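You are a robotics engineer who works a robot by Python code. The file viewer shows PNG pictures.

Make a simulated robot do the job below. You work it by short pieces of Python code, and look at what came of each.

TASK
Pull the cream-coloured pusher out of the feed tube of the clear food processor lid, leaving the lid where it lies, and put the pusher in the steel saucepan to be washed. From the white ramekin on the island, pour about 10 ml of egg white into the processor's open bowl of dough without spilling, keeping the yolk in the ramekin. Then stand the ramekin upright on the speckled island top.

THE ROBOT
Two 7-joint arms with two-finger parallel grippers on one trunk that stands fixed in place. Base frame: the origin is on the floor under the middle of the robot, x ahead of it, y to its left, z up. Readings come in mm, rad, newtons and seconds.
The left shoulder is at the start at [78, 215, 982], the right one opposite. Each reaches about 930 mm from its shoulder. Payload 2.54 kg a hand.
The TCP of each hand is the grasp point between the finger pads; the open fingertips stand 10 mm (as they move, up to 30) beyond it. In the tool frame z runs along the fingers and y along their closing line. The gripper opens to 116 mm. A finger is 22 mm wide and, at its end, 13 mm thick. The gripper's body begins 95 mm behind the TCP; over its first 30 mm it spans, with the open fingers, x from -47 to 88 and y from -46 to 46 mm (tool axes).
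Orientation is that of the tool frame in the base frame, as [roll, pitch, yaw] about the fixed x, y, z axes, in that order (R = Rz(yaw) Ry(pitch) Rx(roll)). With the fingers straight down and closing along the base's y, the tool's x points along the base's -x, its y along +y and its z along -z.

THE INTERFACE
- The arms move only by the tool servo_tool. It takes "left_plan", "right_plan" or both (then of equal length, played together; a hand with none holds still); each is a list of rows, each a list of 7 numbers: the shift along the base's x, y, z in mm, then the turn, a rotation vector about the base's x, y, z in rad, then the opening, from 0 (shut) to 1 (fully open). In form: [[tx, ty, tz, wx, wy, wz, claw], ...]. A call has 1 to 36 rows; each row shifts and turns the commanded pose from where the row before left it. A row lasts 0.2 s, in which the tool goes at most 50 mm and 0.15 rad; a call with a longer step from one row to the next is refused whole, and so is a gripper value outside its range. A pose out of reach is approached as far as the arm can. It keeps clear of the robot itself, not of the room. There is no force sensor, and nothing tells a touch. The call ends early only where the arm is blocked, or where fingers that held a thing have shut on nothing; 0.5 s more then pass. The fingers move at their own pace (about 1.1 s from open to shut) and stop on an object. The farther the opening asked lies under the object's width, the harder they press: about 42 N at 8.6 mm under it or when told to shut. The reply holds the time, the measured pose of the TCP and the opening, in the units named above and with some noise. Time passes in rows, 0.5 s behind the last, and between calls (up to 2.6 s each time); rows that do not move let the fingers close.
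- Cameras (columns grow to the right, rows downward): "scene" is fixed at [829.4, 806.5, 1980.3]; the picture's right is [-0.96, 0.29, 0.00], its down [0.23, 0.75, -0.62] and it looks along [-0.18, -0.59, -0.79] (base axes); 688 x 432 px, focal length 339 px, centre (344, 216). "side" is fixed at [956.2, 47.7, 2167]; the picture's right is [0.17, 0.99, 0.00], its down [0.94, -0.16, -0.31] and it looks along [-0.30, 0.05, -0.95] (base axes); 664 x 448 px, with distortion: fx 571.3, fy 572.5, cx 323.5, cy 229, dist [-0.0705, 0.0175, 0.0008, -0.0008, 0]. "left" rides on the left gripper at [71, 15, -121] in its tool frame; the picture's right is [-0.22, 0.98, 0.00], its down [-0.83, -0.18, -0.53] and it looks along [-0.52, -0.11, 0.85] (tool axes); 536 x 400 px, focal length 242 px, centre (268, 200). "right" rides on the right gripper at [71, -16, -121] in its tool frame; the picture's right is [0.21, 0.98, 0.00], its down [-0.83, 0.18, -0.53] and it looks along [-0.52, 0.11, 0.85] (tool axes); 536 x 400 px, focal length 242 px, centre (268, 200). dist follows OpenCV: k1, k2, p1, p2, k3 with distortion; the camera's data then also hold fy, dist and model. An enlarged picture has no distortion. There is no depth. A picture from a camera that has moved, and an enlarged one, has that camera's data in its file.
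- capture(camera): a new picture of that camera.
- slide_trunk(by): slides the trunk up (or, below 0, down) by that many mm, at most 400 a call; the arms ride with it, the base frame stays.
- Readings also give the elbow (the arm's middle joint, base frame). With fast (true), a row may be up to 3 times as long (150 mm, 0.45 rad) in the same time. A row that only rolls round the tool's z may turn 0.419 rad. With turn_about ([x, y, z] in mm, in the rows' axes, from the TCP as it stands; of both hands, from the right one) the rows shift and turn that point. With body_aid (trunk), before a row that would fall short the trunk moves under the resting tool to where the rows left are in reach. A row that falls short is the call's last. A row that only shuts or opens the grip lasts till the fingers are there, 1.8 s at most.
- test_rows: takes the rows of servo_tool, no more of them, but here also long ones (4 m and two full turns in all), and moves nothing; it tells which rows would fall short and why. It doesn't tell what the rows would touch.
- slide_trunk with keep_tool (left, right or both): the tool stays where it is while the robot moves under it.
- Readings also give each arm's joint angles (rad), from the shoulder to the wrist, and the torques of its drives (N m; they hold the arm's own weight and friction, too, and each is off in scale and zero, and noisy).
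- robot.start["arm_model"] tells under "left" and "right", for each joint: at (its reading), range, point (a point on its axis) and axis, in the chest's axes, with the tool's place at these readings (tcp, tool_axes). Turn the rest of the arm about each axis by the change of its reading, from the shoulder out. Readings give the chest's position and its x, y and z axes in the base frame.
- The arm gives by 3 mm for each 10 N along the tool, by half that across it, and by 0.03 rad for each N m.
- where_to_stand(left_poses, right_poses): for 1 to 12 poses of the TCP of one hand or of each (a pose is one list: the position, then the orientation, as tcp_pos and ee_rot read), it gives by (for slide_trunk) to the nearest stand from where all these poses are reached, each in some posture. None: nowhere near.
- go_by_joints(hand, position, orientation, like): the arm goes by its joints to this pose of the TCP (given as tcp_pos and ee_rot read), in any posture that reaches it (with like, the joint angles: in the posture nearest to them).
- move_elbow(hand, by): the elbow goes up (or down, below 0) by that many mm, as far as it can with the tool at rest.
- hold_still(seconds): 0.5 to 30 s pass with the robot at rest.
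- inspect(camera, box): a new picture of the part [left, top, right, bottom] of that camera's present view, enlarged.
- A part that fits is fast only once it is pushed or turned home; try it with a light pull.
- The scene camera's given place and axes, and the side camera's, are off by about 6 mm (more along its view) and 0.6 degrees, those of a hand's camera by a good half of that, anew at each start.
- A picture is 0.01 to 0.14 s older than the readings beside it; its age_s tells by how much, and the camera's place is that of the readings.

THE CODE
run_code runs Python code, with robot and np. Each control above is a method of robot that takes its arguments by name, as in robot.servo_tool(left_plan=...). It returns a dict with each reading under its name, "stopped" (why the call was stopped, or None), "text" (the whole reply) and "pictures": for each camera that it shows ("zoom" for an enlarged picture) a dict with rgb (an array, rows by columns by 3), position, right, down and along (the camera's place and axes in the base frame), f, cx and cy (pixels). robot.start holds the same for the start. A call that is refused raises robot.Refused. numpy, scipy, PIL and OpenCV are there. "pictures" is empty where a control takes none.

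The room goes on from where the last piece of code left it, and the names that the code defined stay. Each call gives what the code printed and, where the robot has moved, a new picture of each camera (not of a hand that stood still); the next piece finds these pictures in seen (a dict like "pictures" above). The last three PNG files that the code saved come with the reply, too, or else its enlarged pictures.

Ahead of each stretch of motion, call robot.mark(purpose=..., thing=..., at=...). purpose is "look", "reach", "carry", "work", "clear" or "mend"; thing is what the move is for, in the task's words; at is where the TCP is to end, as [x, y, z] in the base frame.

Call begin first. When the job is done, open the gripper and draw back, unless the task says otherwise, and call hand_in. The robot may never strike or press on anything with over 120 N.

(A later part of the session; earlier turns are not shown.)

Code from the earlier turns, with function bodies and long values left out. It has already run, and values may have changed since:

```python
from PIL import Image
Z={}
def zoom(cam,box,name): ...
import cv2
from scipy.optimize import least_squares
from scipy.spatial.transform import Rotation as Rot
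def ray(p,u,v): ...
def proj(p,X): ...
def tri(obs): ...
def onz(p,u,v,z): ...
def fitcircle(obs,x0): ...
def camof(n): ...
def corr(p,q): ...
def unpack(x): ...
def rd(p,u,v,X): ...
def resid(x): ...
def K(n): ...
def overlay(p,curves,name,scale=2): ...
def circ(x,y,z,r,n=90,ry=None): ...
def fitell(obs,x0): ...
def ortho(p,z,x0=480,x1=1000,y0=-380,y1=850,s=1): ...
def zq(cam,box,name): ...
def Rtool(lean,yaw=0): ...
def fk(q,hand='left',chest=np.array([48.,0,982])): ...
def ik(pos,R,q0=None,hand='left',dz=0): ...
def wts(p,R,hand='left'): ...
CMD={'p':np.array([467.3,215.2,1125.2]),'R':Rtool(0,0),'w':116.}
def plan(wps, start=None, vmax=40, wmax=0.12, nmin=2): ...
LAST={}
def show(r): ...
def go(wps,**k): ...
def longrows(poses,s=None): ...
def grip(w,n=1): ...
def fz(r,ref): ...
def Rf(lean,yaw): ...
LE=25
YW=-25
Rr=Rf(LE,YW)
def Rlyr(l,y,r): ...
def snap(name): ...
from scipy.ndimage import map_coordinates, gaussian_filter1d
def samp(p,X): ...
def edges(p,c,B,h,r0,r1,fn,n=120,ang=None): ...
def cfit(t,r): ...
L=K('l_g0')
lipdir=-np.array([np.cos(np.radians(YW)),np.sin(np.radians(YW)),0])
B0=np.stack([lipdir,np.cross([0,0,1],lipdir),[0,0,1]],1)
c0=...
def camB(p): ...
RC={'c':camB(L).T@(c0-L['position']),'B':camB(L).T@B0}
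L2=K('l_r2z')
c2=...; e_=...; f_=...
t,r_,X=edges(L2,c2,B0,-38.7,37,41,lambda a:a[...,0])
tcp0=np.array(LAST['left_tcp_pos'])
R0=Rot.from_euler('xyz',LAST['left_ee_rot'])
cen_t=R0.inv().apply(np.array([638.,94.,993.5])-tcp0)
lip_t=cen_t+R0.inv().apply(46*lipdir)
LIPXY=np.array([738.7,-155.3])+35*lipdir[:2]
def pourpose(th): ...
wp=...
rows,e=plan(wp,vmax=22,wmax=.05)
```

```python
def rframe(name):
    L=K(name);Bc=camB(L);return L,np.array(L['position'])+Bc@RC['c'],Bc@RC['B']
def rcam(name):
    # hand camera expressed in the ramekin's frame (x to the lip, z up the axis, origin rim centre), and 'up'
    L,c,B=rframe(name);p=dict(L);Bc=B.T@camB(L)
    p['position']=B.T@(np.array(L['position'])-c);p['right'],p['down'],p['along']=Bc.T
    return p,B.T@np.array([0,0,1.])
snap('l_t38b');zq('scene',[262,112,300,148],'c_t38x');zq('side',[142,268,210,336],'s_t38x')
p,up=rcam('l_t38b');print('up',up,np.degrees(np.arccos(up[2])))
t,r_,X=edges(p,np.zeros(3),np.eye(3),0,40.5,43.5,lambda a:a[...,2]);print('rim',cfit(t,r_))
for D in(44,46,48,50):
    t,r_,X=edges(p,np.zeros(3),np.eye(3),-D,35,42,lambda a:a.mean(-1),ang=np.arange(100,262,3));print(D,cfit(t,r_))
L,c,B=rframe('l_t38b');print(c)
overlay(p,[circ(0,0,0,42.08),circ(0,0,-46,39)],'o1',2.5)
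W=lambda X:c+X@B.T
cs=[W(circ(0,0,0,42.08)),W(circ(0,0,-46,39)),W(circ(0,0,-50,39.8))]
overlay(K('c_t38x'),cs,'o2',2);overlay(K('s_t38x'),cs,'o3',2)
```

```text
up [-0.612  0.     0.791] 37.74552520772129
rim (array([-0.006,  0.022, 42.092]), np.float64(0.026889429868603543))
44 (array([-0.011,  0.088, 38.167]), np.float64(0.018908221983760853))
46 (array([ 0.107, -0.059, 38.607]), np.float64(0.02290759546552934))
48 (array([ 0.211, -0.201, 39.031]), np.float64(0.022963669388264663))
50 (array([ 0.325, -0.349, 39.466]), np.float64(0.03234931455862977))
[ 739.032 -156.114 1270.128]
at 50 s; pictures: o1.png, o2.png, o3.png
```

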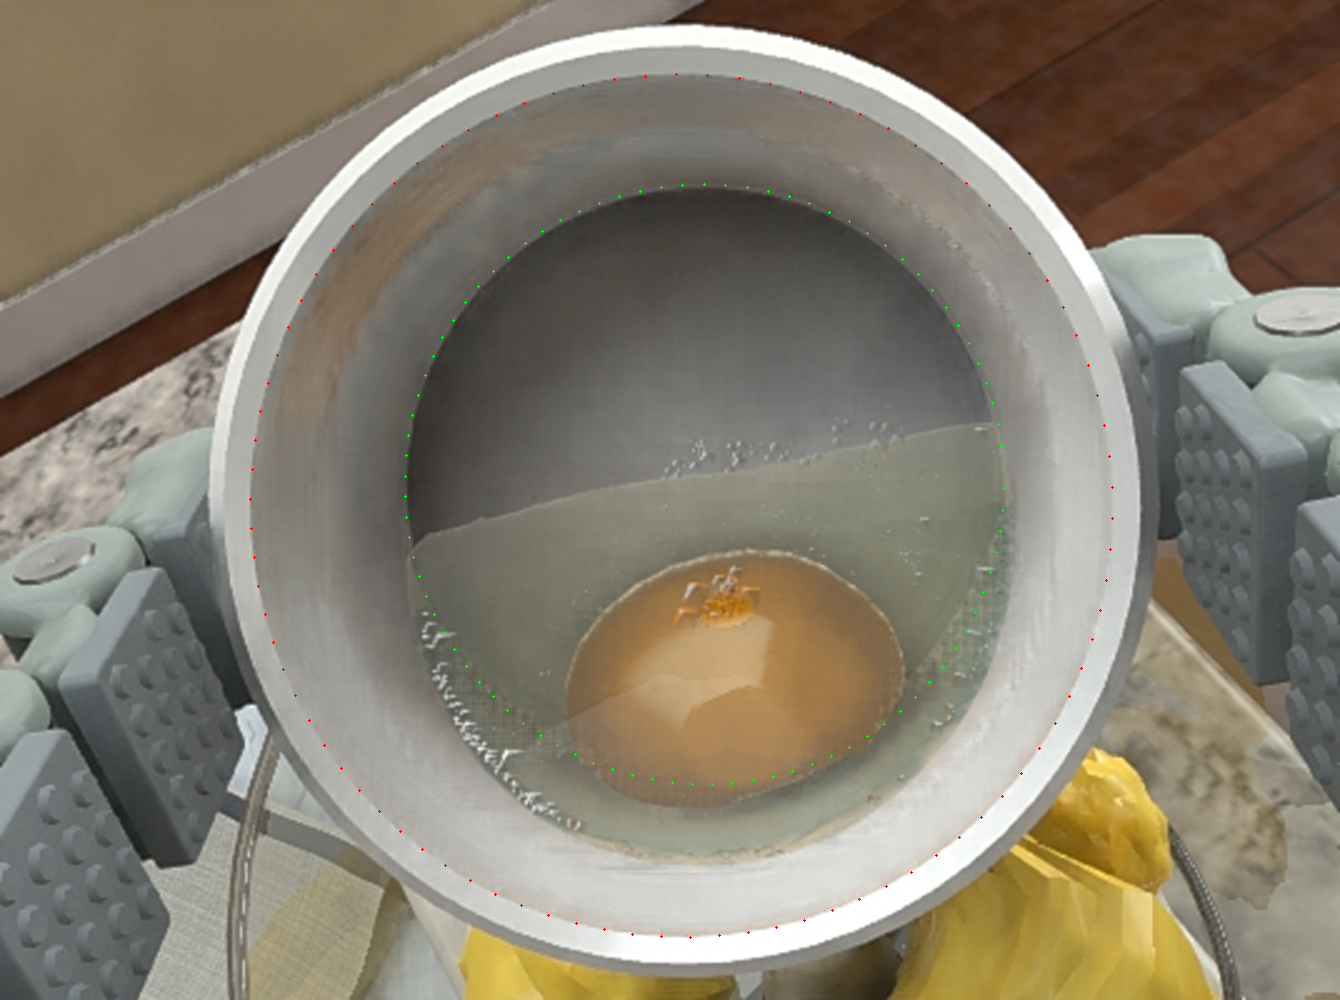

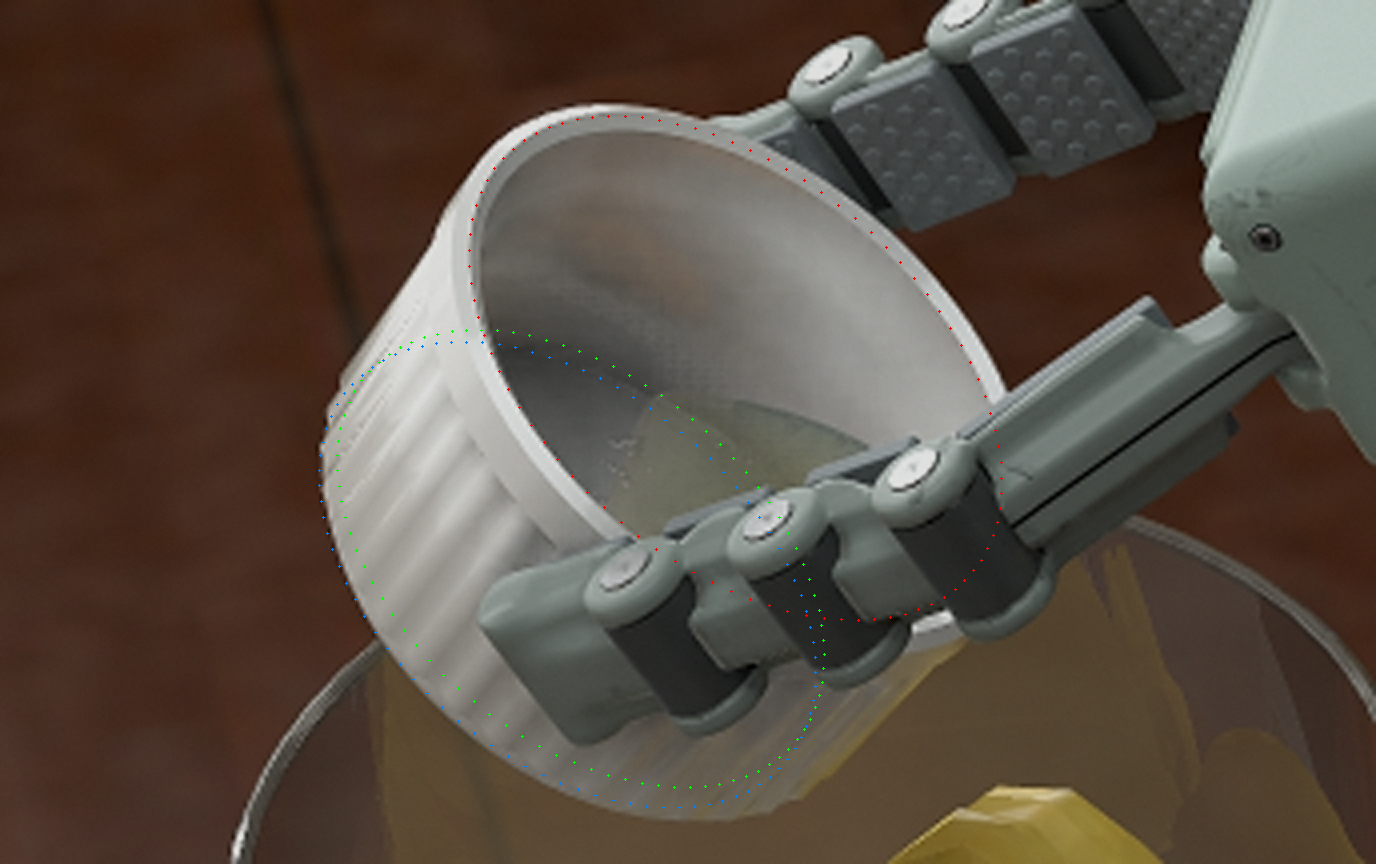

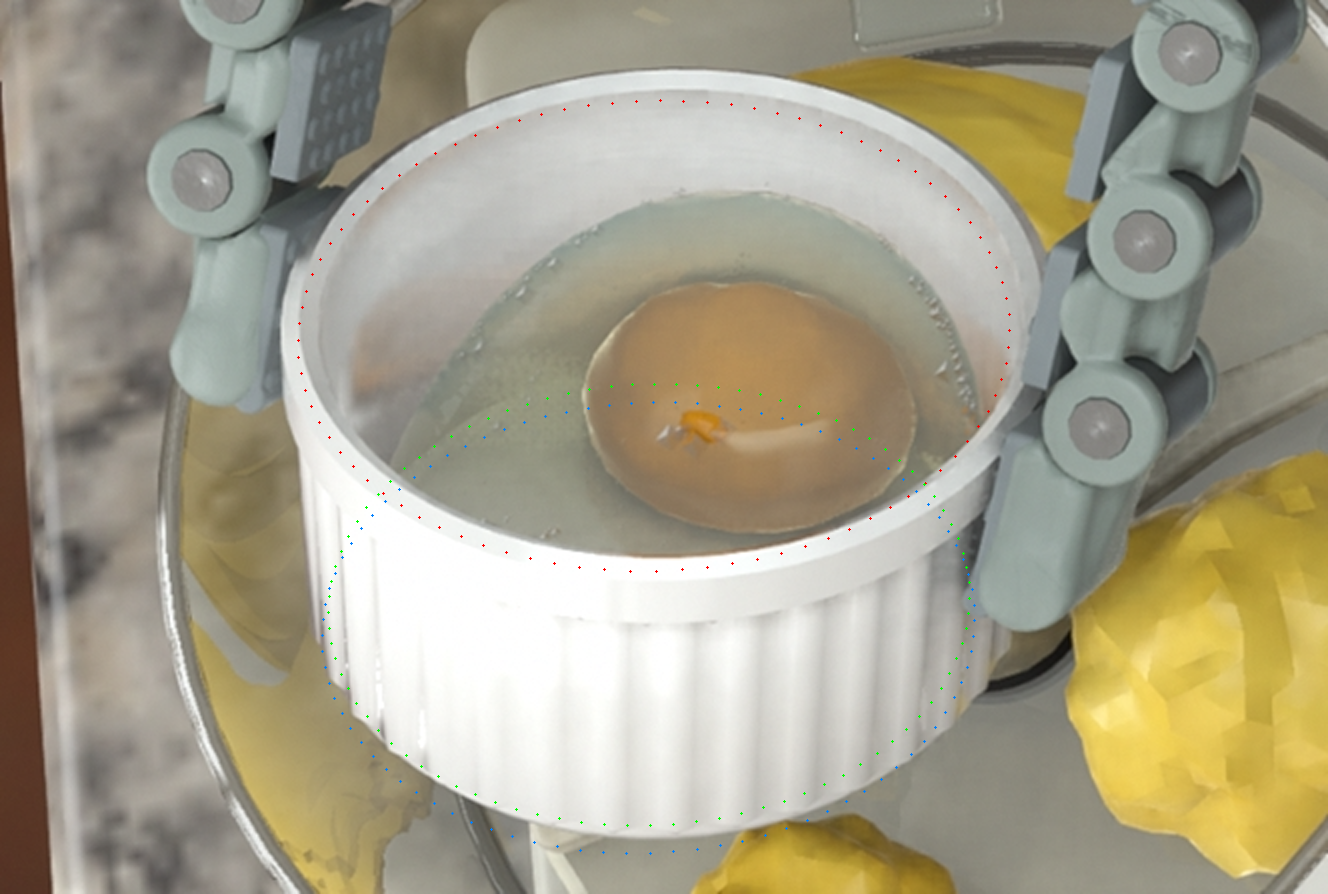

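```python
DD,RB,RT=45.7,38.54,42.08
def hit(p,u,v):
    o,d=ray(p,u,v);s=np.arange(100,230,.02);X=o+s[:,None]*d
    out=(X[:,2]<-DD)|((X[:,2]<0)&(np.hypot(X[:,0],X[:,1])>RT+(RT-RB)*X[:,2]/DD))
    return X[out.argmax()]
g=np.arange(-42.25,42.5,.5);gz=np.linspace(-DD,0,93);gz=(gz[1:]+gz[:-1])/2
VX=np.stack(np.meshgrid(g,g,gz,indexing='ij'),-1).reshape(-1,3);VX=VX[np.hypot(VX[:,0],VX[:,1])<RT+(RT-RB)*VX[:,2]/DD];dV=.25*DD/92/1000
def vol(up,h): return float(np.clip((h-VX@up)/.5+.5,0,1).sum()*dV)
def upv(th): return np.array([-np.sin(np.radians(th)),0,np.cos(np.radians(th))])
def level(name,pts,sc=2.5):
    p,up=rcam(name);X=np.array([hit(p,u/sc,v/sc) for u,v in pts]);h=X@up
    return X,h,up
ch=[(425,535),(500,514),(600,489),(680,477),(800,460),(900,434),(985,424)];wl=[(408,590),(425,655),(465,740),(530,805),(610,848),(700,860),(800,840),(900,782),(975,700),(1012,590),(1010,500)]
for pts in(ch,wl):
    X,h,up=level('l_t38b',pts);print(X.round(1).tolist(),h.round(1),vol(up,np.median(h)))
for th in range(50,80,2): print(th,[round(vol(upv(th),upv(th)@[RT,0,0]+hd),1) for hd in(0,1,2,3,4)])
a=Z['l_t38b']['rgb'].astype(float);d=cv2.GaussianBlur(a[...,1]-a[...,2],(0,0),1)
Image.fromarray(np.clip(d*12+60,0,255).astype(np.uint8)).resize((1072,800)).save('o1.png')
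```

```text
[[-1.2, -36.7, -45.7], [-2.1, -26.2, -45.7], [-2.8, -12.5, -45.7], [-2.4, -1.9, -45.7], [-1.6, 13.8, -45.7], [-2.5, 26.8, -45.7], [-1.7, 37.4, -45.7]] [-35.4 -34.9 -34.4 -34.7 -35.1 -34.6 -35.1] 35.96303723772025
[[5.0, -38.7, -39.4], [13.2, -37.1, -35.2], [23.4, -32.3, -28.0], [31.6, -25.0, -23.6], [37.3, -15.9, -20.1], [40.2, -5.7, -19.5], [40.1, 5.9, -20.6], [35.9, 18.3, -23.1], [28.3, 28.4, -25.1], [17.6, 35.5, -32.0], [7.8, 38.2, -40.3]] [-34.2 -35.9 -36.5 -38.  -38.7 -40.  -40.8 -40.2 -37.2 -36.  -36.7] 28.590007221172044
50 [40.0, 43.7, 47.5, 51.4, 55.4]
52 [35.9, 39.3, 43.0, 46.7, 50.5]
54 [32.0, 35.3, 38.8, 42.3, 46.0]
56 [28.5, 31.6, 34.9, 38.3, 41.8]
58 [25.2, 28.2, 31.3, 34.5, 37.9]
60 [22.1, 25.0, 27.9, 31.0, 34.2]
62 [19.3, 22.0, 24.8, 27.7, 30.8]
64 [16.7, 19.2, 21.9, 24.7, 27.6]
66 [14.2, 16.6, 19.1, 21.8, 24.6]
68 [12.0, 14.2, 16.6, 19.2, 21.8]
70 [9.9, 12.0, 14.3, 16.7, 19.2]
72 [8.0, 9.9, 12.1, 14.3, 16.8]
74 [6.2, 8.0, 10.0, 12.2, 14.5]
76 [4.7, 6.3, 8.2, 10.2, 12.4]
78 [3.3, 4.8, 6.5, 8.3, 10.4]
at 50 s; pictures: o1.png
```

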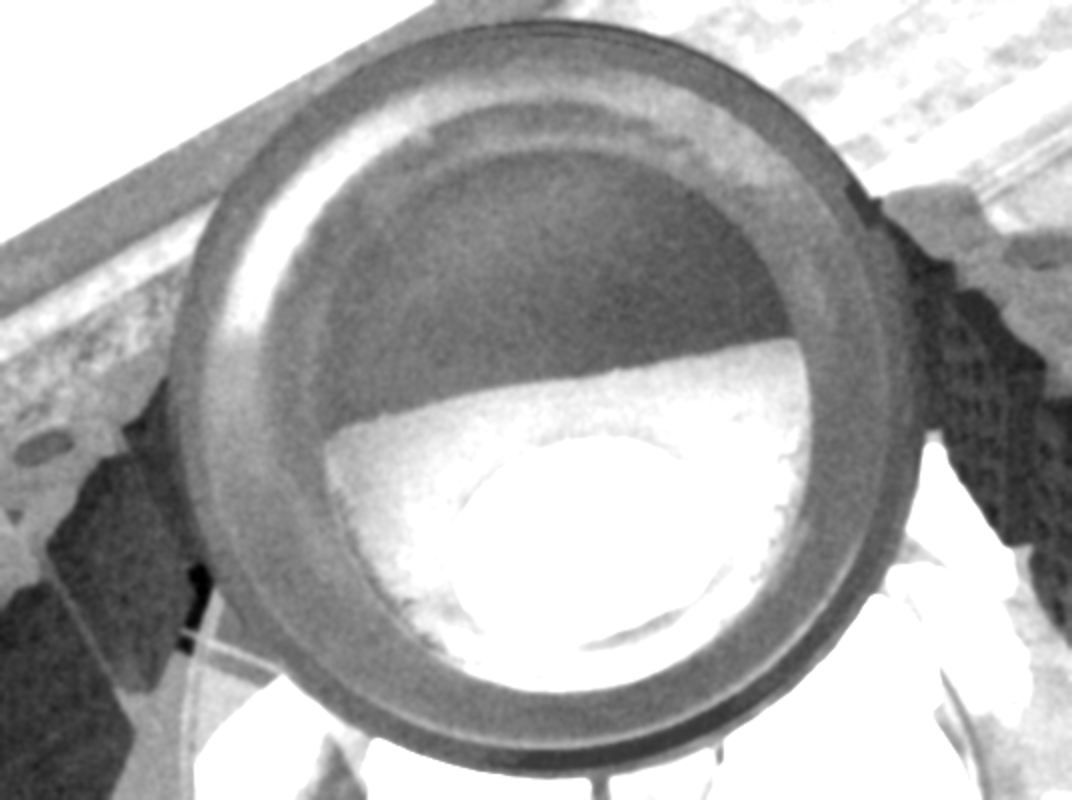

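```python
def rcam2(name,ref,rim,sc=2):
    L,c,B=rframe(ref);q=K(name);p=dict(q);Bc=B.T@camB(q)
    p['position']=B.T@(np.array(q['position'])-c);p['right'],p['down'],p['along']=Bc.T;p0=p['position'].copy()
    def res(x):
        p['position']=p0+Bc@[x[0],x[1],0]
        return [np.hypot(*onz(p,u/sc,v/sc,0)[:2])-RT for u,v in rim]
    s=least_squares(res,[0,0]);res(s.x);print('shift',s.x,s.fun.round(2));return p
def hit(p,u,v):
    o,d=ray(p,u,v);s=-o[2]/d[2]+np.arange(-5,110,.02);X=o+s[:,None]*d
    out=(X[:,2]<-DD)|((X[:,2]<0)&(np.hypot(X[:,0],X[:,1])>RT+(RT-RB)*X[:,2]/DD))
    return X[out.argmax()]
ps=rcam2('s_t38x','l_t38b',[(320,335),(680,91),(1027,300),(640,553)])
X=np.array([hit(ps,u/2,v/2) for u,v in [(395,455),(440,375),(500,300),(560,245),(650,203),(740,191),(830,208),(900,255),(950,325),(980,420),(450,430),(560,398)]])
print(X.round(1),(X@up).round(1))
p,up=rcam('l_t38b')
T,e_=tri([(p,728/2.5,607/2.5),(ps,703/2,427/2)]);print('yolk top',T,e_,T@up)
T,e_=tri([(p,735/2.5,678/2.5),(ps,748/2,407/2)]);print('yolk centre',T,e_,T@up)
pc=rcam2('c_t38x','l_t38b',[(482,260),(630,130),(900,270),(560,465)])
X=np.array([hit(pc,u/2,v/2) for u,v in [(660,397),(740,402),(800,415),(865,445),(520,345),(600,368),(625,480)]]);print(X.round(1),(X@up).round(1))
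snap('l_t38c');overlay(K('l_t38c'),[],'o1',2.5)
```

```text
shift [-2.513  1.528] [-0.16 -0.6  -0.21 -0.66]
[[  3.4  38.8 -40.8]
 [ 12.9  37.2 -34.7]
 [ 21.9  33.4 -28.1]
 [ 28.6  28.4 -22.5]
 [ 35.7  19.5 -18.1]
 [ 39.8   9.2 -15.8]
 [ 40.8  -2.5 -15.4]
 [ 38.6 -13.1 -17.8]
 [ 33.8 -22.  -22.7]
 [ 26.9 -29.2 -30.5]
 [ 13.5  36.2 -44.4]
 [ 25.4  26.8 -45.7]] [-34.4 -35.3 -35.6 -35.3 -36.1 -36.8 -37.1 -37.7 -38.6 -40.6 -43.4 -51.7]
yolk top [ 13.5   2.1 -31.4] [0.1, 0.1] -33.09303355602886
yolk centre [ 23.3   0.7 -36.1] [0.3, 0.3] -42.808769874534306
shift [-1.499 -2.291] [-0.35  0.35 -0.51 -0.17]
[[ -1.2  38.6 -44.7]
 [  8.1  38.4 -36.7]
 [ 15.6  36.5 -30.8]
 [ 24.5  31.8 -24.7]
 [-22.6  31.3 -44.9]
 [-10.8  37.1 -45.1]
 [ -1.1  20.1 -45.7]] [-34.6 -34.  -33.9 -34.5 -21.7 -29.1 -35.4]
at 52 s; pictures: o1.png
```

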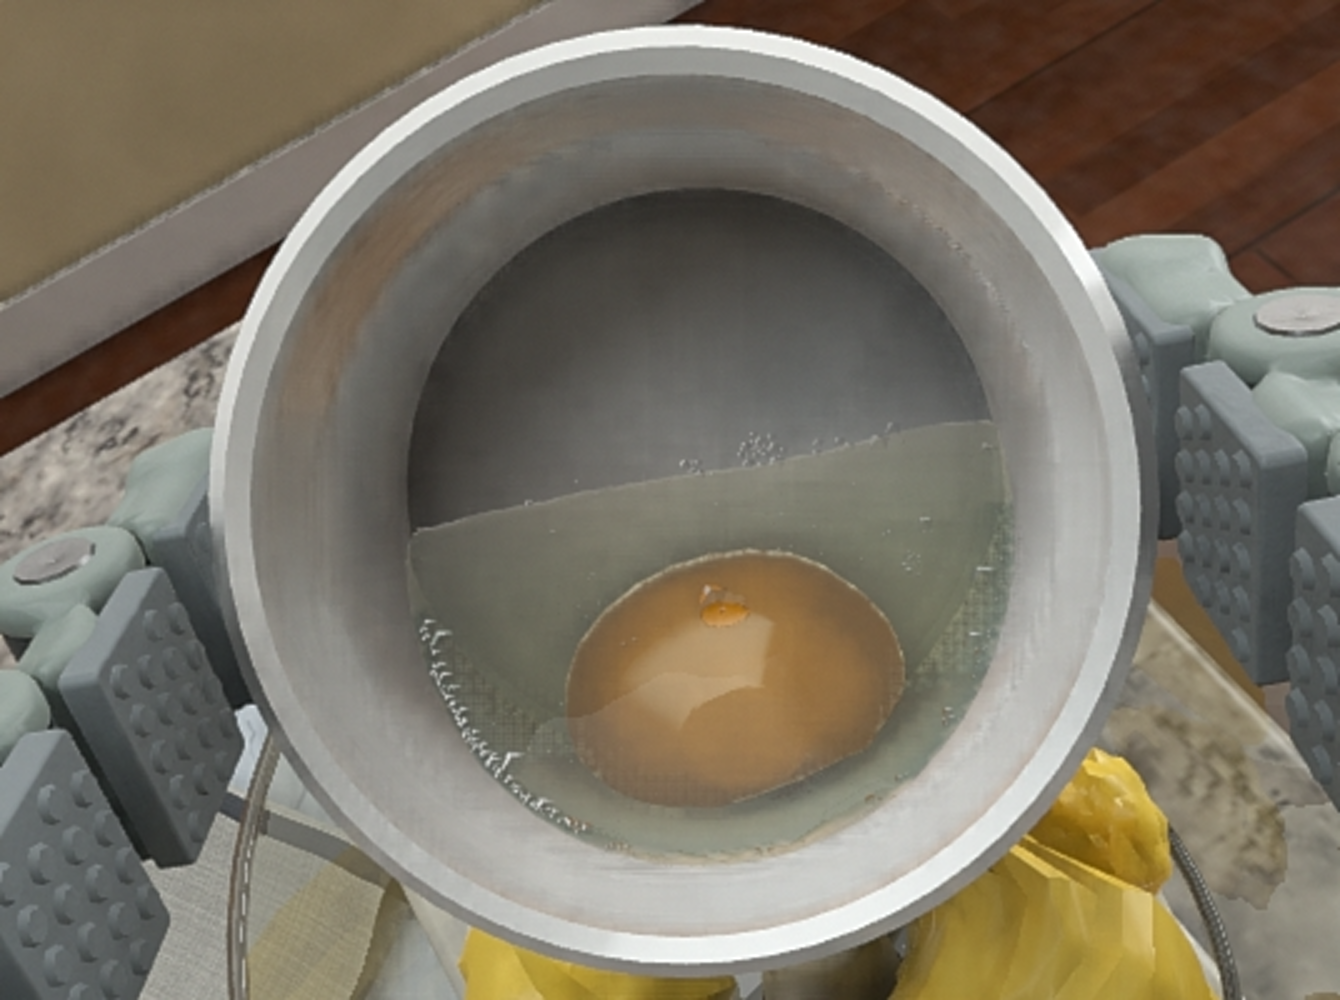

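```python
def onplane(p,u,v,up,h):
    o,d=ray(p,u,v);return o+d*(h-o@up)/(d@up)
for nm,pp_,pts,sc in(('hand',p,wl,2.5),('side',ps,[(395,455),(440,375),(500,300),(560,245),(650,203),(740,191),(830,208),(900,255),(950,325),(980,420)],2)):
    X=np.array([onplane(pp_,u/sc,v/sc,up,-34.7) for u,v in pts]);print(nm,[(round(float(np.hypot(x,y)),1),round(float(z),1)) for x,y,z in X])
def chord(name,ys=(-30,-28,-26,-24,-22,-20,-15,-10,-5,0,5,10,15,20,22,24,26,28,30),x0=-15):
    p,up=rcam(name);out=[]
    for y in ys:
        xs=np.arange(x0,np.sqrt(RB**2-y*y),.05);X=np.stack([xs,np.full_like(xs,y),np.full_like(xs,-DD)],1)
        a=np.mean([samp(p,X+[0,dy,0]) for dy in(-.6,-.3,0,.3,.6)],0);s=gaussian_filter1d(a[:,1]-a[:,2],5)
        base=np.median(s[:80]);i=np.argmax(s>base+7);out.append(xs[i])
    return np.array(out),up
for n in('l_t38','l_t38b','l_t38c'):
    xs,u_=chord(n);print(n,xs.round(1),np.median(xs))
```

```text
hand [(39.2, -39.9), (38.9, -33.8), (39.2, -26.1), (39.0, -20.1), (39.1, -16.0), (38.8, -14.1), (38.6, -14.4), (38.8, -17.4), (39.5, -22.4), (39.3, -30.5), (38.6, -38.0)]
side [(39.1, -41.1), (39.1, -34.2), (39.3, -27.4), (39.9, -22.1), (39.6, -17.1), (39.2, -14.3), (39.2, -13.7), (39.0, -15.7), (38.6, -19.9), (38.2, -26.3)]
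l_t38 [ 3.8  2.5  3.4 -0.1  0.8 -2.  -3.2 -3.1 -2.2 -2.8 -2.5 -3.7 -2.4 -3.  -3.2 -2.7 -2.4 -1.8 -1.8] -2.399999999999821
l_t38b [ 3.9  3.2  1.1 -0.9 -1.4 -1.7 -2.3 -2.4 -2.3 -2.1 -1.4 -2.  -1.4 -1.6 -1.6 -1.4 -1.4 -1.7 -1.4] -1.4499999999998074
l_t38c [ 4.7  3.7  3.3 -0.4 -0.4 -1.5 -1.9 -2.2 -2.3 -2.  -1.8 -1.6 -1.7 -1.9 -1.9 -1.8 -2.  -2.1 -2. ] -1.8499999999998131
at 52 s; pictures: none, as the robot has not moved
```

```python
PZ=[-DD,-36,-14,-9,-4,0];PR=[38.55,39.0,39.3,39.9,41.3,42.08]
VX=np.stack(np.meshgrid(g,g,gz,indexing='ij'),-1).reshape(-1,3);VX=VX[np.hypot(VX[:,0],VX[:,1])<np.interp(VX[:,2],PZ,PR)]
def reading(name,pr=True):
    xs,up=chord(name);x=np.median(xs[5:]);h=up@[x,0,-DD];V=vol(up,h)
    if pr: print(name,'tilt %.1f chord %.2f level %.2f head %.2f V %.1f'%(np.degrees(np.arccos(up[2])),x,h,h-up@[RT,0,0],V),xs.round(1))
    return V
for n in('l_t38','l_t38b','l_t38c'): reading(n)
for th in range(50,74,2): print(th,[round(vol(upv(th),upv(th)@[RT,0,0]+hd),1) for hd in(0,1,2,3,4,5)])
TH=38
def tilt(to,step=1.0,hold=0):
    global TH
    n=max(1,int(np.ceil(abs(to-TH)/step)));ps_=[pourpose(t) for t in np.linspace(TH,to,n+1)[1:]]
    rows=longrows([x[:2] for x in ps_])+[[0,0,0,0,0,0,80/116]]*hold
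    r=robot.servo_tool(left_plan=rows);CMD['p'],CMD['R']=ps_[-1][:2];TH=to;show(r);return r
robot.mark(purpose='work',thing='egg white',at=[float(x) for x in pourpose(62)[0].round()])
tilt(52,1.4,hold=3)
snap('l_t52');reading('l_t52');overlay(K('l_t52'),[],'o1',2.5)
zoom('side',[135,255,225,345],'s_t52')
```

```text
l_t38 tilt 37.7 chord -2.62 level -34.53 head -8.78 V 35.6 [ 3.8  2.5  3.4 -0.1  0.8 -2.  -3.2 -3.1 -2.2 -2.8 -2.5 -3.7 -2.4 -3.  -3.2 -2.7 -2.4 -1.8 -1.8]
l_t38b tilt 37.7 chord -1.67 level -35.11 head -9.35 V 33.7 [ 3.9  3.2  1.1 -0.9 -1.4 -1.7 -2.3 -2.4 -2.3 -2.1 -1.4 -2.  -1.4 -1.6 -1.6 -1.4 -1.4 -1.7 -1.4]
l_t38c tilt 37.7 chord -1.95 level -34.94 head -9.18 V 34.2 [ 4.7  3.7  3.3 -0.4 -0.4 -1.5 -1.9 -2.2 -2.3 -2.  -1.8 -1.6 -1.7 -1.9 -1.9 -1.8 -2.  -2.1 -2. ]
50 [37.6, 41.1, 44.8, 48.6, 52.5, 56.5]
52 [33.6, 36.9, 40.4, 44.0, 47.7, 51.5]
54 [29.8, 33.0, 36.3, 39.7, 43.3, 46.9]
56 [26.4, 29.4, 32.5, 35.8, 39.2, 42.7]
58 [23.2, 26.0, 29.0, 32.1, 35.3, 38.7]
60 [20.2, 22.9, 25.7, 28.7, 31.8, 35.0]
62 [17.5, 20.0, 22.7, 25.5, 28.4, 31.5]
64 [15.0, 17.3, 19.9, 22.5, 25.3, 28.3]
66 [12.6, 14.9, 17.2, 19.8, 22.4, 25.2]
68 [10.5, 12.6, 14.8, 17.2, 19.7, 22.4]
70 [8.5, 10.4, 12.5, 14.8, 17.2, 19.7]
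72 [6.7, 8.5, 10.4, 12.6, 14.9, 17.3]
t 55.3 stopped None tcp [732.3, -151.6, 1254.8] err [-0.5  0.6 -0. ] rot err deg [-0.01  0.25  0.28] w 90.7
 q [2.351, 0.044, -1.841, 1.054, 1.443, -0.702, -2.224] tau [22.28, 5.78, 7.58, -6.78, -1.05, 1.75, 0.13] elbow [328.9, 209.7, 1226.7] chest [47.5, -0.8, 981.0]
l_t52 tilt 51.4 chord 6.05 level -33.24 head -0.36 V 33.6 [18.  14.3 14.  13.2 13.1 17.9 14.9  6.2 11.8  5.6  6.8  6.1  6.   5.9  5.8  6.1  6.2  5.9  6. ]
s_t52 (447, 664, 3) {'position': array([ 956.2,   47.7, 2167. ]), 'right': array([0.17 , 0.985, 0.   ]), 'down': array([ 0.938, -0.162, -0.306]), 'along': array([-0.301,  0.052, -0.952]), 'f': 2810.4, 'cx': 1042.6, 'cy': -127.9, 'age_s': 0.086}
at 57 s; pictures: scene, left, side, o1.png, s_t52.png
```

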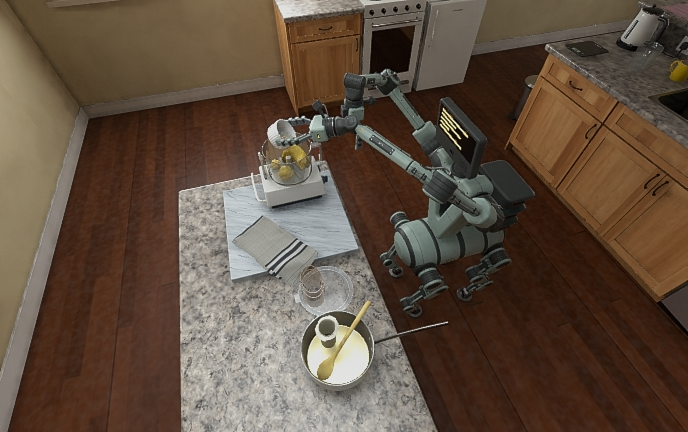

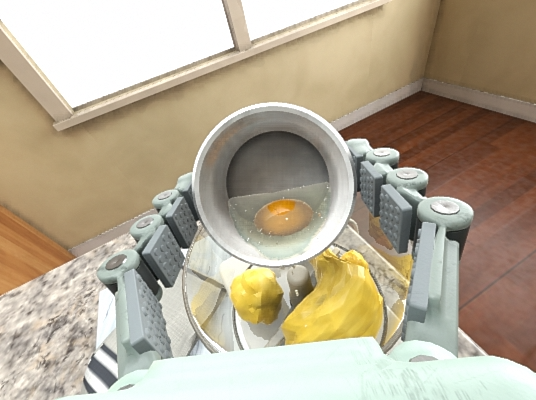

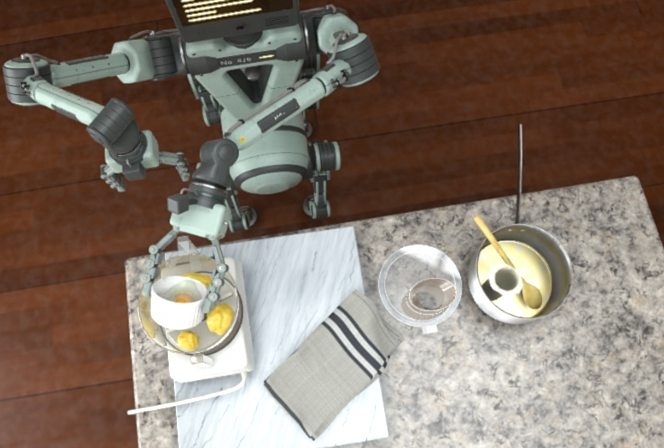

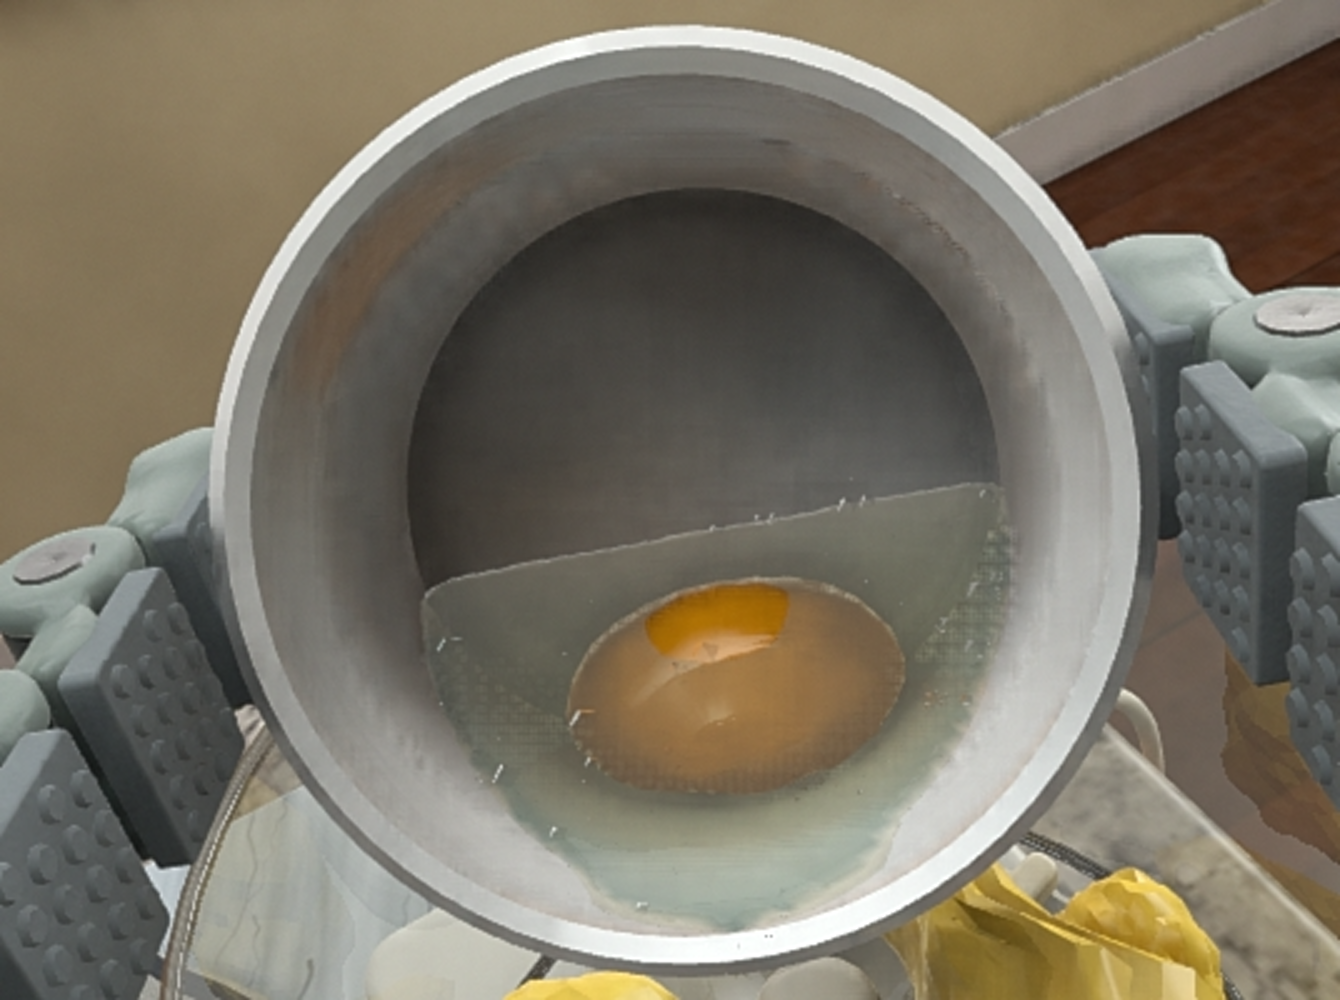

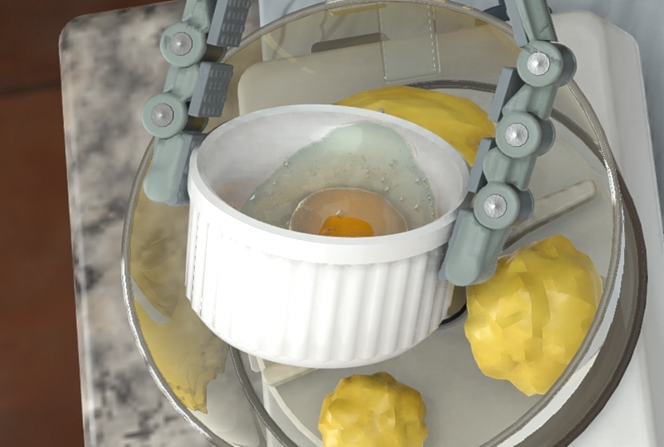

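```python
def chord(name,ys=(-30,-28,-26,-24,-22,22,24,26,28,30),x0=-10):
    p,up=rcam(name);out=[]
    for y in ys:
        xs=np.arange(x0,np.sqrt(RB**2-y*y)-2.5,.05);X=np.stack([xs,np.full_like(xs,y),np.full_like(xs,-DD)],1)
        a=np.mean([samp(p,X+[0,dy,0]) for dy in np.linspace(-1,1,7)],0);s=gaussian_filter1d(1.6*a[:,1]-a[:,2],8,order=1)
        out.append(xs[s.argmax()])
    return np.array(out),up
def reading(name,pr=True):
    xs,up=chord(name);x=(np.median(xs[:5])+np.median(xs[5:]))/2;h=up@[x,0,-DD];V=vol(up,h)
    if pr: print(name,'tilt %.1f chord %.2f head %.2f V %.1f'%(np.degrees(np.arccos(up[2])),x,h-up@[RT,0,0],V),xs.round(1))
    return V
for n in('l_t38','l_t38b','l_t38c','l_t52'): reading(n)
snap('l_t52b');reading('l_t52b')
tilt(57,.6)
ims=[]
for i in range(3):
    snap('l_t57_%d'%i);V=reading('l_t57_%d'%i);ims.append(Z['l_t57_%d'%i]['rgb'])
    if V<23.5: tilt(48,3);break
    if i<2: robot.hold_still(seconds=.7)
Image.fromarray(np.hstack(ims)).save('o1.png')
zoom('left',[190,200,390,350],'l_lip');zoom('scene',[258,115,328,185],'c_t57')
```

```text
l_t38 tilt 37.7 chord -2.72 head -8.72 V 35.8 [-2.3 -2.3 -2.4 -2.6 -2.8 -3.7 -3.3 -3.  -2.8 -2.6]
l_t38b tilt 37.7 chord -2.12 head -9.08 V 34.6 [-1.8 -1.9 -1.9 -2.  -2.3 -2.2 -2.3 -2.3 -2.2 -2.3]
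l_t38c tilt 37.7 chord -2.82 head -8.65 V 36.0 [-2.6 -2.7 -2.7 -2.8 -3.  -2.6 -2.9 -2.7 -2.9 -2.9]
l_t52 tilt 51.4 chord 4.90 head 0.54 V 36.6 [4.9 4.9 4.8 4.7 4.8 4.9 5.  5.  5.  5.1]
l_t52b tilt 51.8 chord 4.88 head 0.95 V 37.2 [4.8 4.8 4.8 4.8 4.9 4.9 5.  4.9 5.  5.1]
t 62.2 stopped None tcp [729.2, -151.7, 1247.7] err [-0.7 -0.9 -0.7] rot err deg [-0.28  0.07  0.06] w 90.7
 q [2.375, 0.077, -1.918, 1.182, 1.229, -0.616, -1.953] tau [22.11, 6.37, 8.59, -7.4, -1.05, 1.04, 0.1] elbow [327.5, 218.7, 1230.2] chest [48.2, 0.5, 983.0]
l_t57_0 tilt 56.7 chord 8.60 head 2.88 V 34.1 [8.6 8.5 8.5 8.4 8.4 8.8 8.8 8.7 8.8 8.8]
l_t57_1 tilt 56.7 chord 10.53 head 1.25 V 29.0 [10.4 10.3 10.3 10.4 10.4 10.6 10.7 10.7 10.8 10.9]
l_t57_2 tilt 56.7 chord 10.43 head 1.34 V 29.2 [10.5 10.3 10.3 10.4 10.4 10.4 10.7 10.7 10.5 10.4]
l_lip (400, 536, 3) {'position': array([ 624.3, -119.3, 1334.8]), 'right': array([-0.438, -0.875, -0.207]), 'down': array([-0.509,  0.431, -0.745]), 'along': array([ 0.741, -0.221, -0.634]), 'f': 645.2, 'cx': 209.3, 'cy': 0.0, 'age_s': 0.074}
c_t57 (432, 688, 3) {'position': array([ 829.4,  806.5, 1980.3]), 'right': array([-0.957,  0.291,  0.   ]), 'down': array([ 0.229,  0.754, -0.616]), 'along': array([-0.179, -0.589, -0.788]), 'f': 2091.6, 'cx': 658.7, 'cy': 623.3, 'age_s': 0.088}
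at 66 s; pictures: scene, left, side, o1.png, l_lip.png, c_t57.png
```

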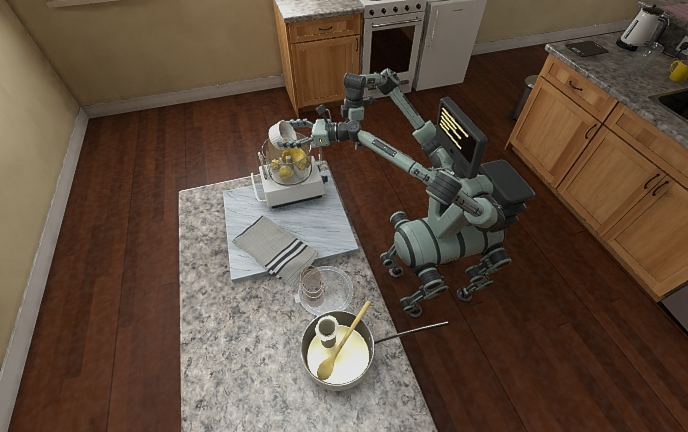

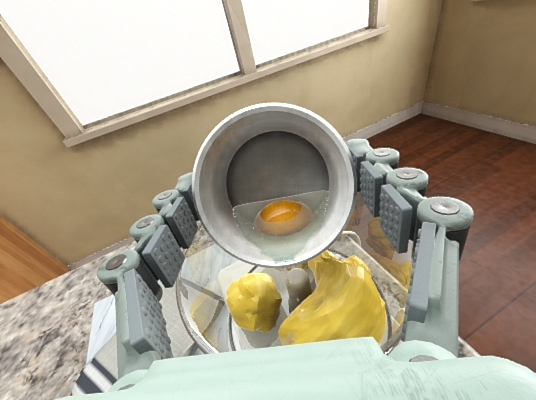

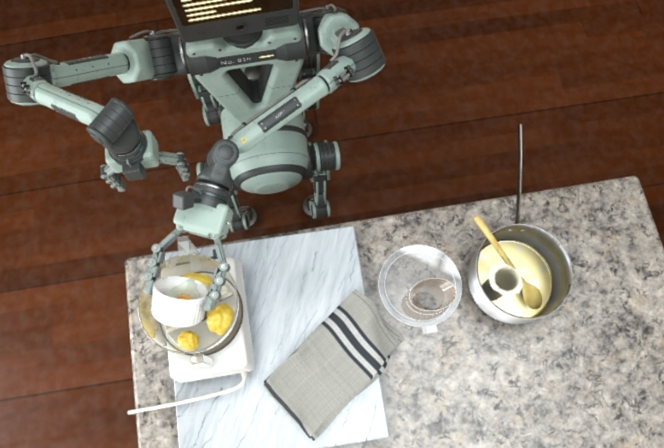

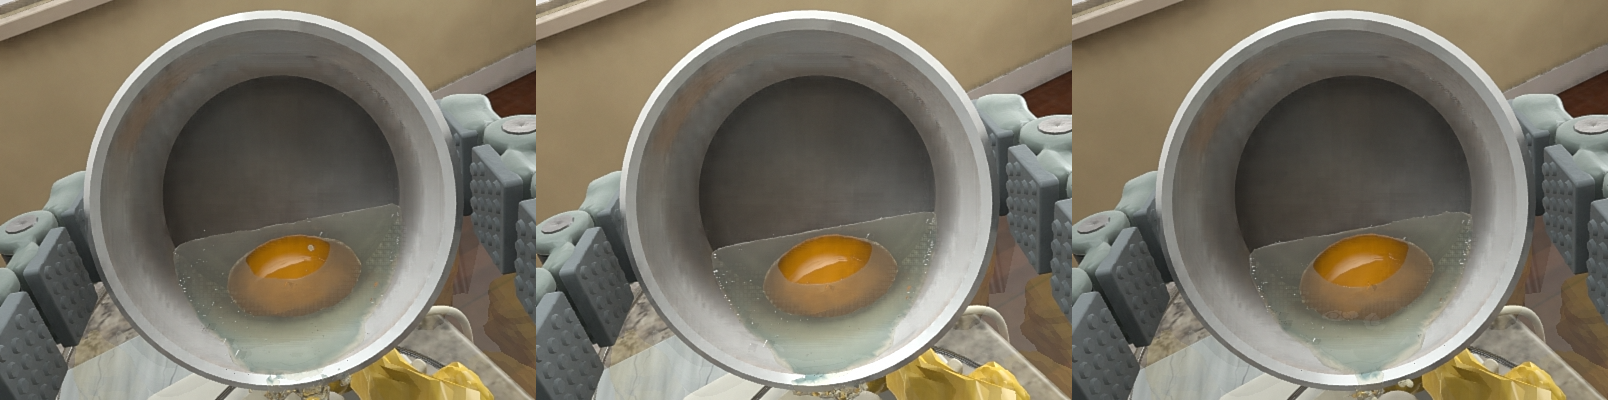

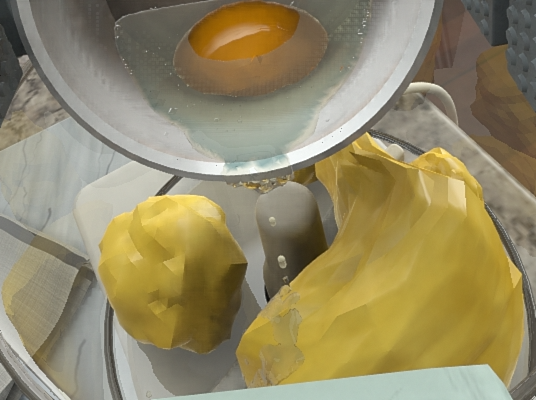

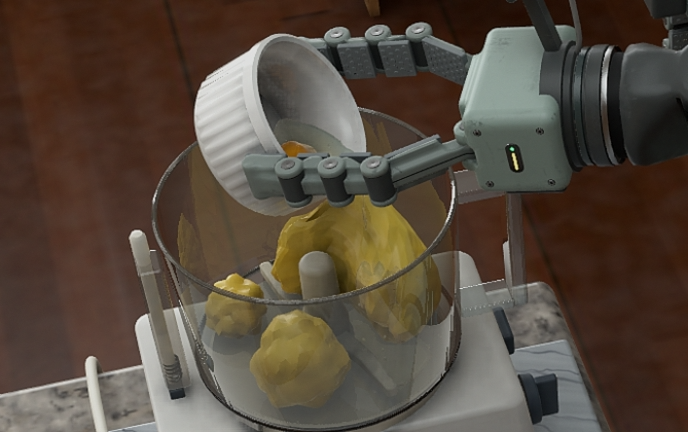

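```python
snap('l_t57_3');reading('l_t57_3');overlay(K('l_t57_3'),[],'o1',2.5)
zq('side',[142,268,210,336],'s_t57x');overlay(K('s_t57x'),[],'o2',2)
```

```text
l_t57_3 tilt 56.7 chord 12.85 head -0.69 V 23.4 [13.4 13.2 13.2 13.3 13.2 27.6 12.5 12.5 12.5 12.6]
at 70 s; pictures: o1.png, o2.png
```

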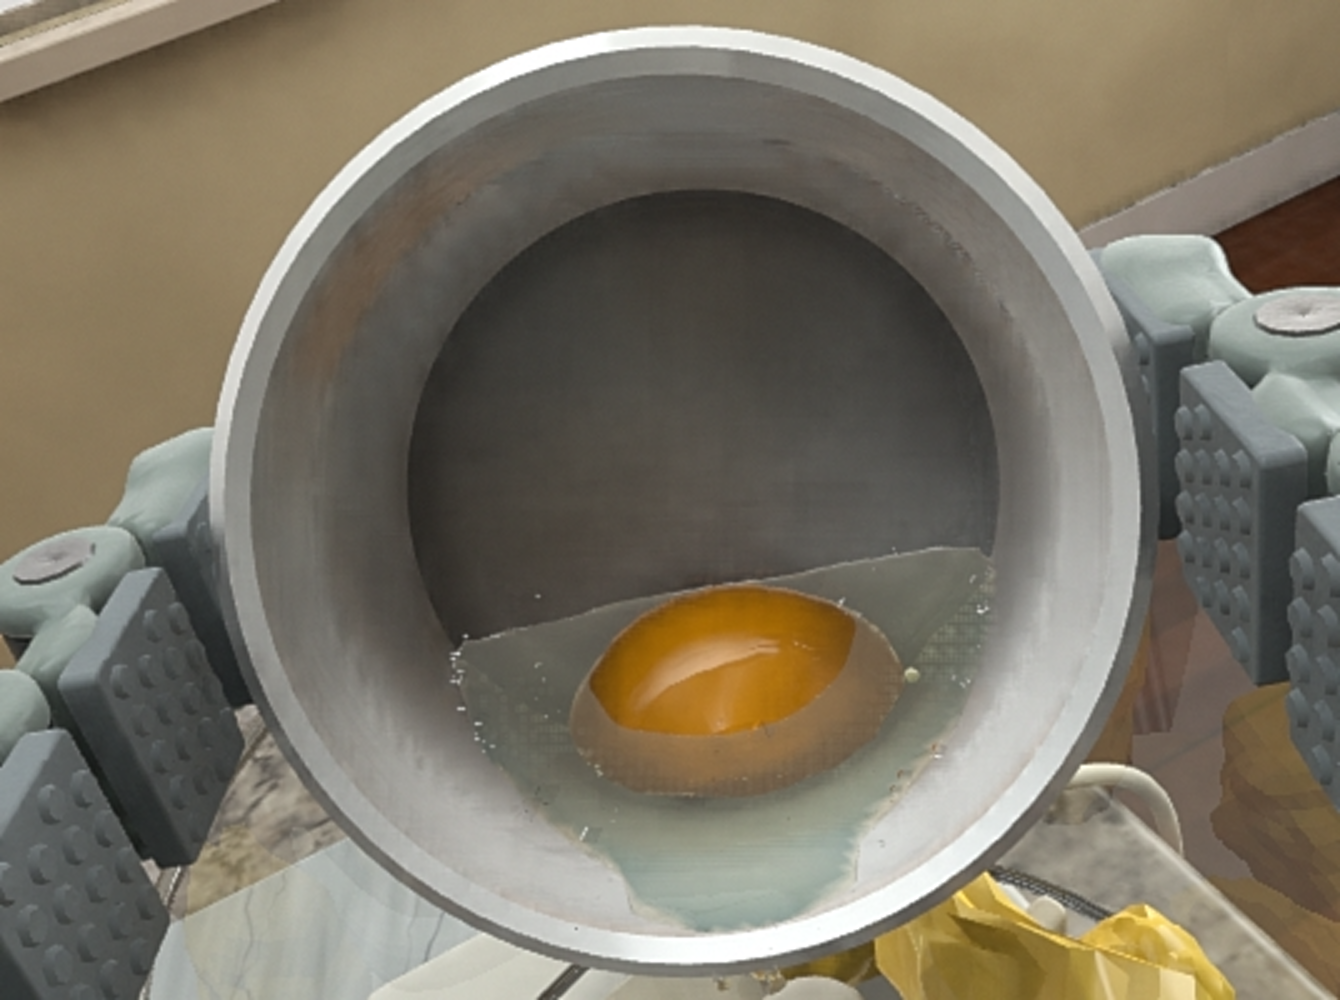

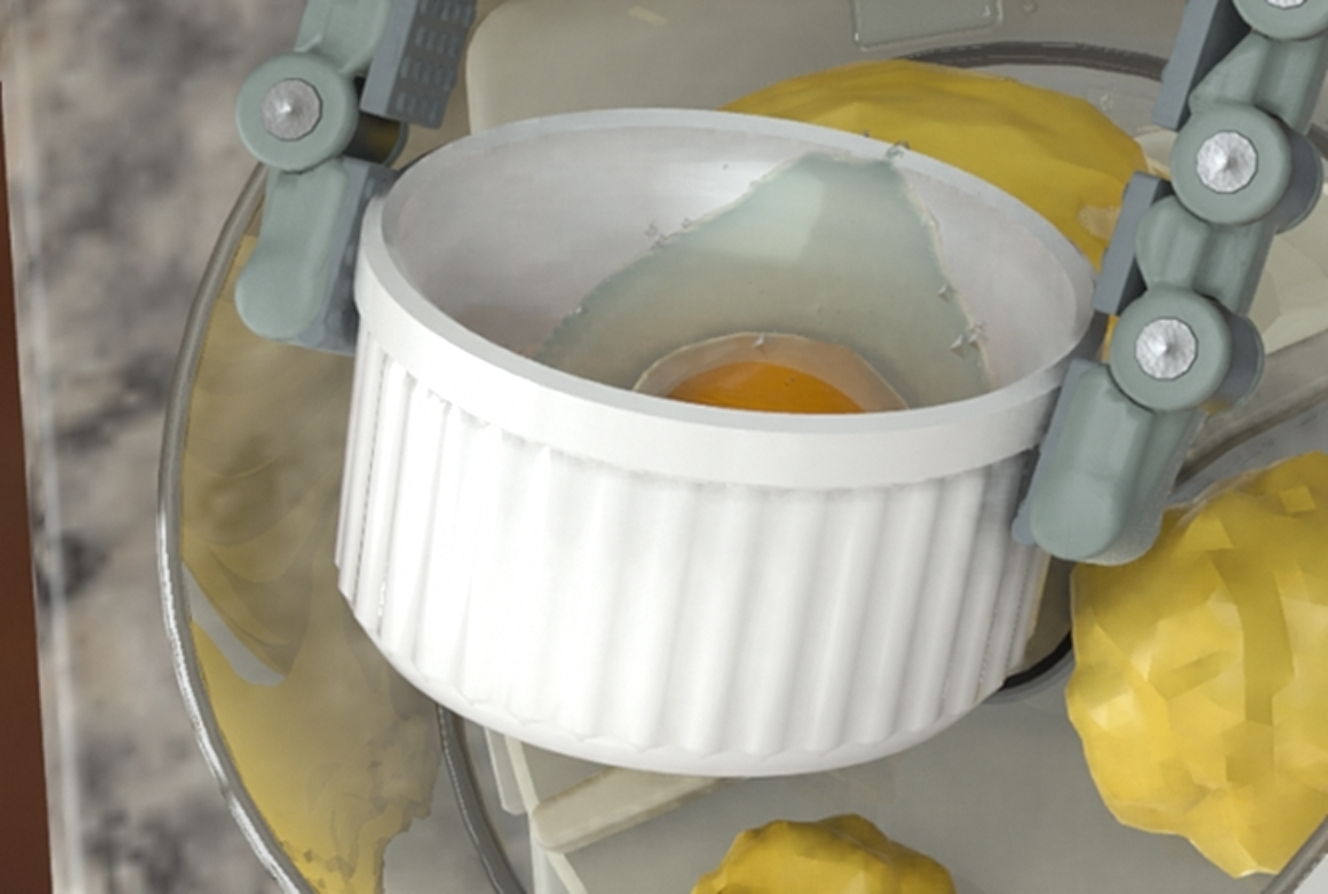

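```python
tilt(52,1.3)
ims=[]
for i in range(6):
    snap('l_b52_%d'%i);V=reading('l_b52_%d'%i);ims.append(Z['l_b52_%d'%i]['rgb'][:,70:480])
    if i<5: robot.hold_still(seconds=.5)
Image.fromarray(np.vstack([np.hstack([Z['l_t52']['rgb'][:,70:480]]+ims[:3]),np.hstack([Z['l_t52b']['rgb'][:,70:480]]+ims[3:])])).save('o1.png')
overlay(K('l_b52_5'),[],'o2',2.5)
zoom('side',[135,255,225,345],'s_b52')
```

```text
t 73.6 stopped None tcp [731.9, -151.9, 1253.6] err [-0.9  0.3 -1.2] rot err deg [-0.2   0.02  0.12] w 90.7
 q [2.361, 0.047, -1.861, 1.07, 1.44, -0.689, -2.199] tau [22.08, 5.91, 7.6, -6.9, -1.09, 1.55, 0.13] elbow [327.8, 212.1, 1228.2] chest [48.2, 0.5, 983.1]
l_b52_0 tilt 51.7 chord 8.35 head -1.83 V 28.4 [8.3 8.2 8.1 8.1 8.  8.6 8.7 8.6 8.5 8.3]
l_b52_1 tilt 51.7 chord 7.63 head -1.25 V 30.1 [18.6  7.7  7.4  7.   3.6  7.9  8.2  8.2  7.9  7.4]
l_b52_2 tilt 51.8 chord 8.35 head -1.80 V 28.5 [ 6.5  6.5 24.5  6.6 17.7 10.3 23.9  9.9  9.7 10.2]
l_b52_3 tilt 51.8 chord 8.58 head -1.97 V 28.0 [ 7.9 21.9  8.   8.  21.4  9.2  9.4  9.2  9.2  8.6]
l_b52_4 tilt 51.8 chord 9.28 head -2.52 V 26.4 [9.4 9.1 9.1 7.2 9.4 9.4 9.4 9.6 9.7 9.5]
l_b52_5 tilt 51.8 chord 9.30 head -2.55 V 26.3 [9.4 5.8 9.2 9.2 9.3 9.2 9.4 8.  9.4 9.7]
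s_b52 (447, 664, 3) {'position': array([ 956.2,   47.7, 2167. ]), 'right': array([0.17 , 0.985, 0.   ]), 'down': array([ 0.938, -0.162, -0.306]), 'along': array([-0.301,  0.052, -0.952]), 'f': 2810.4, 'cx': 1042.6, 'cy': -127.9, 'age_s': 0.09}
at 80 s; pictures: scene, left, side, o1.png, o2.png, s_b52.png
```

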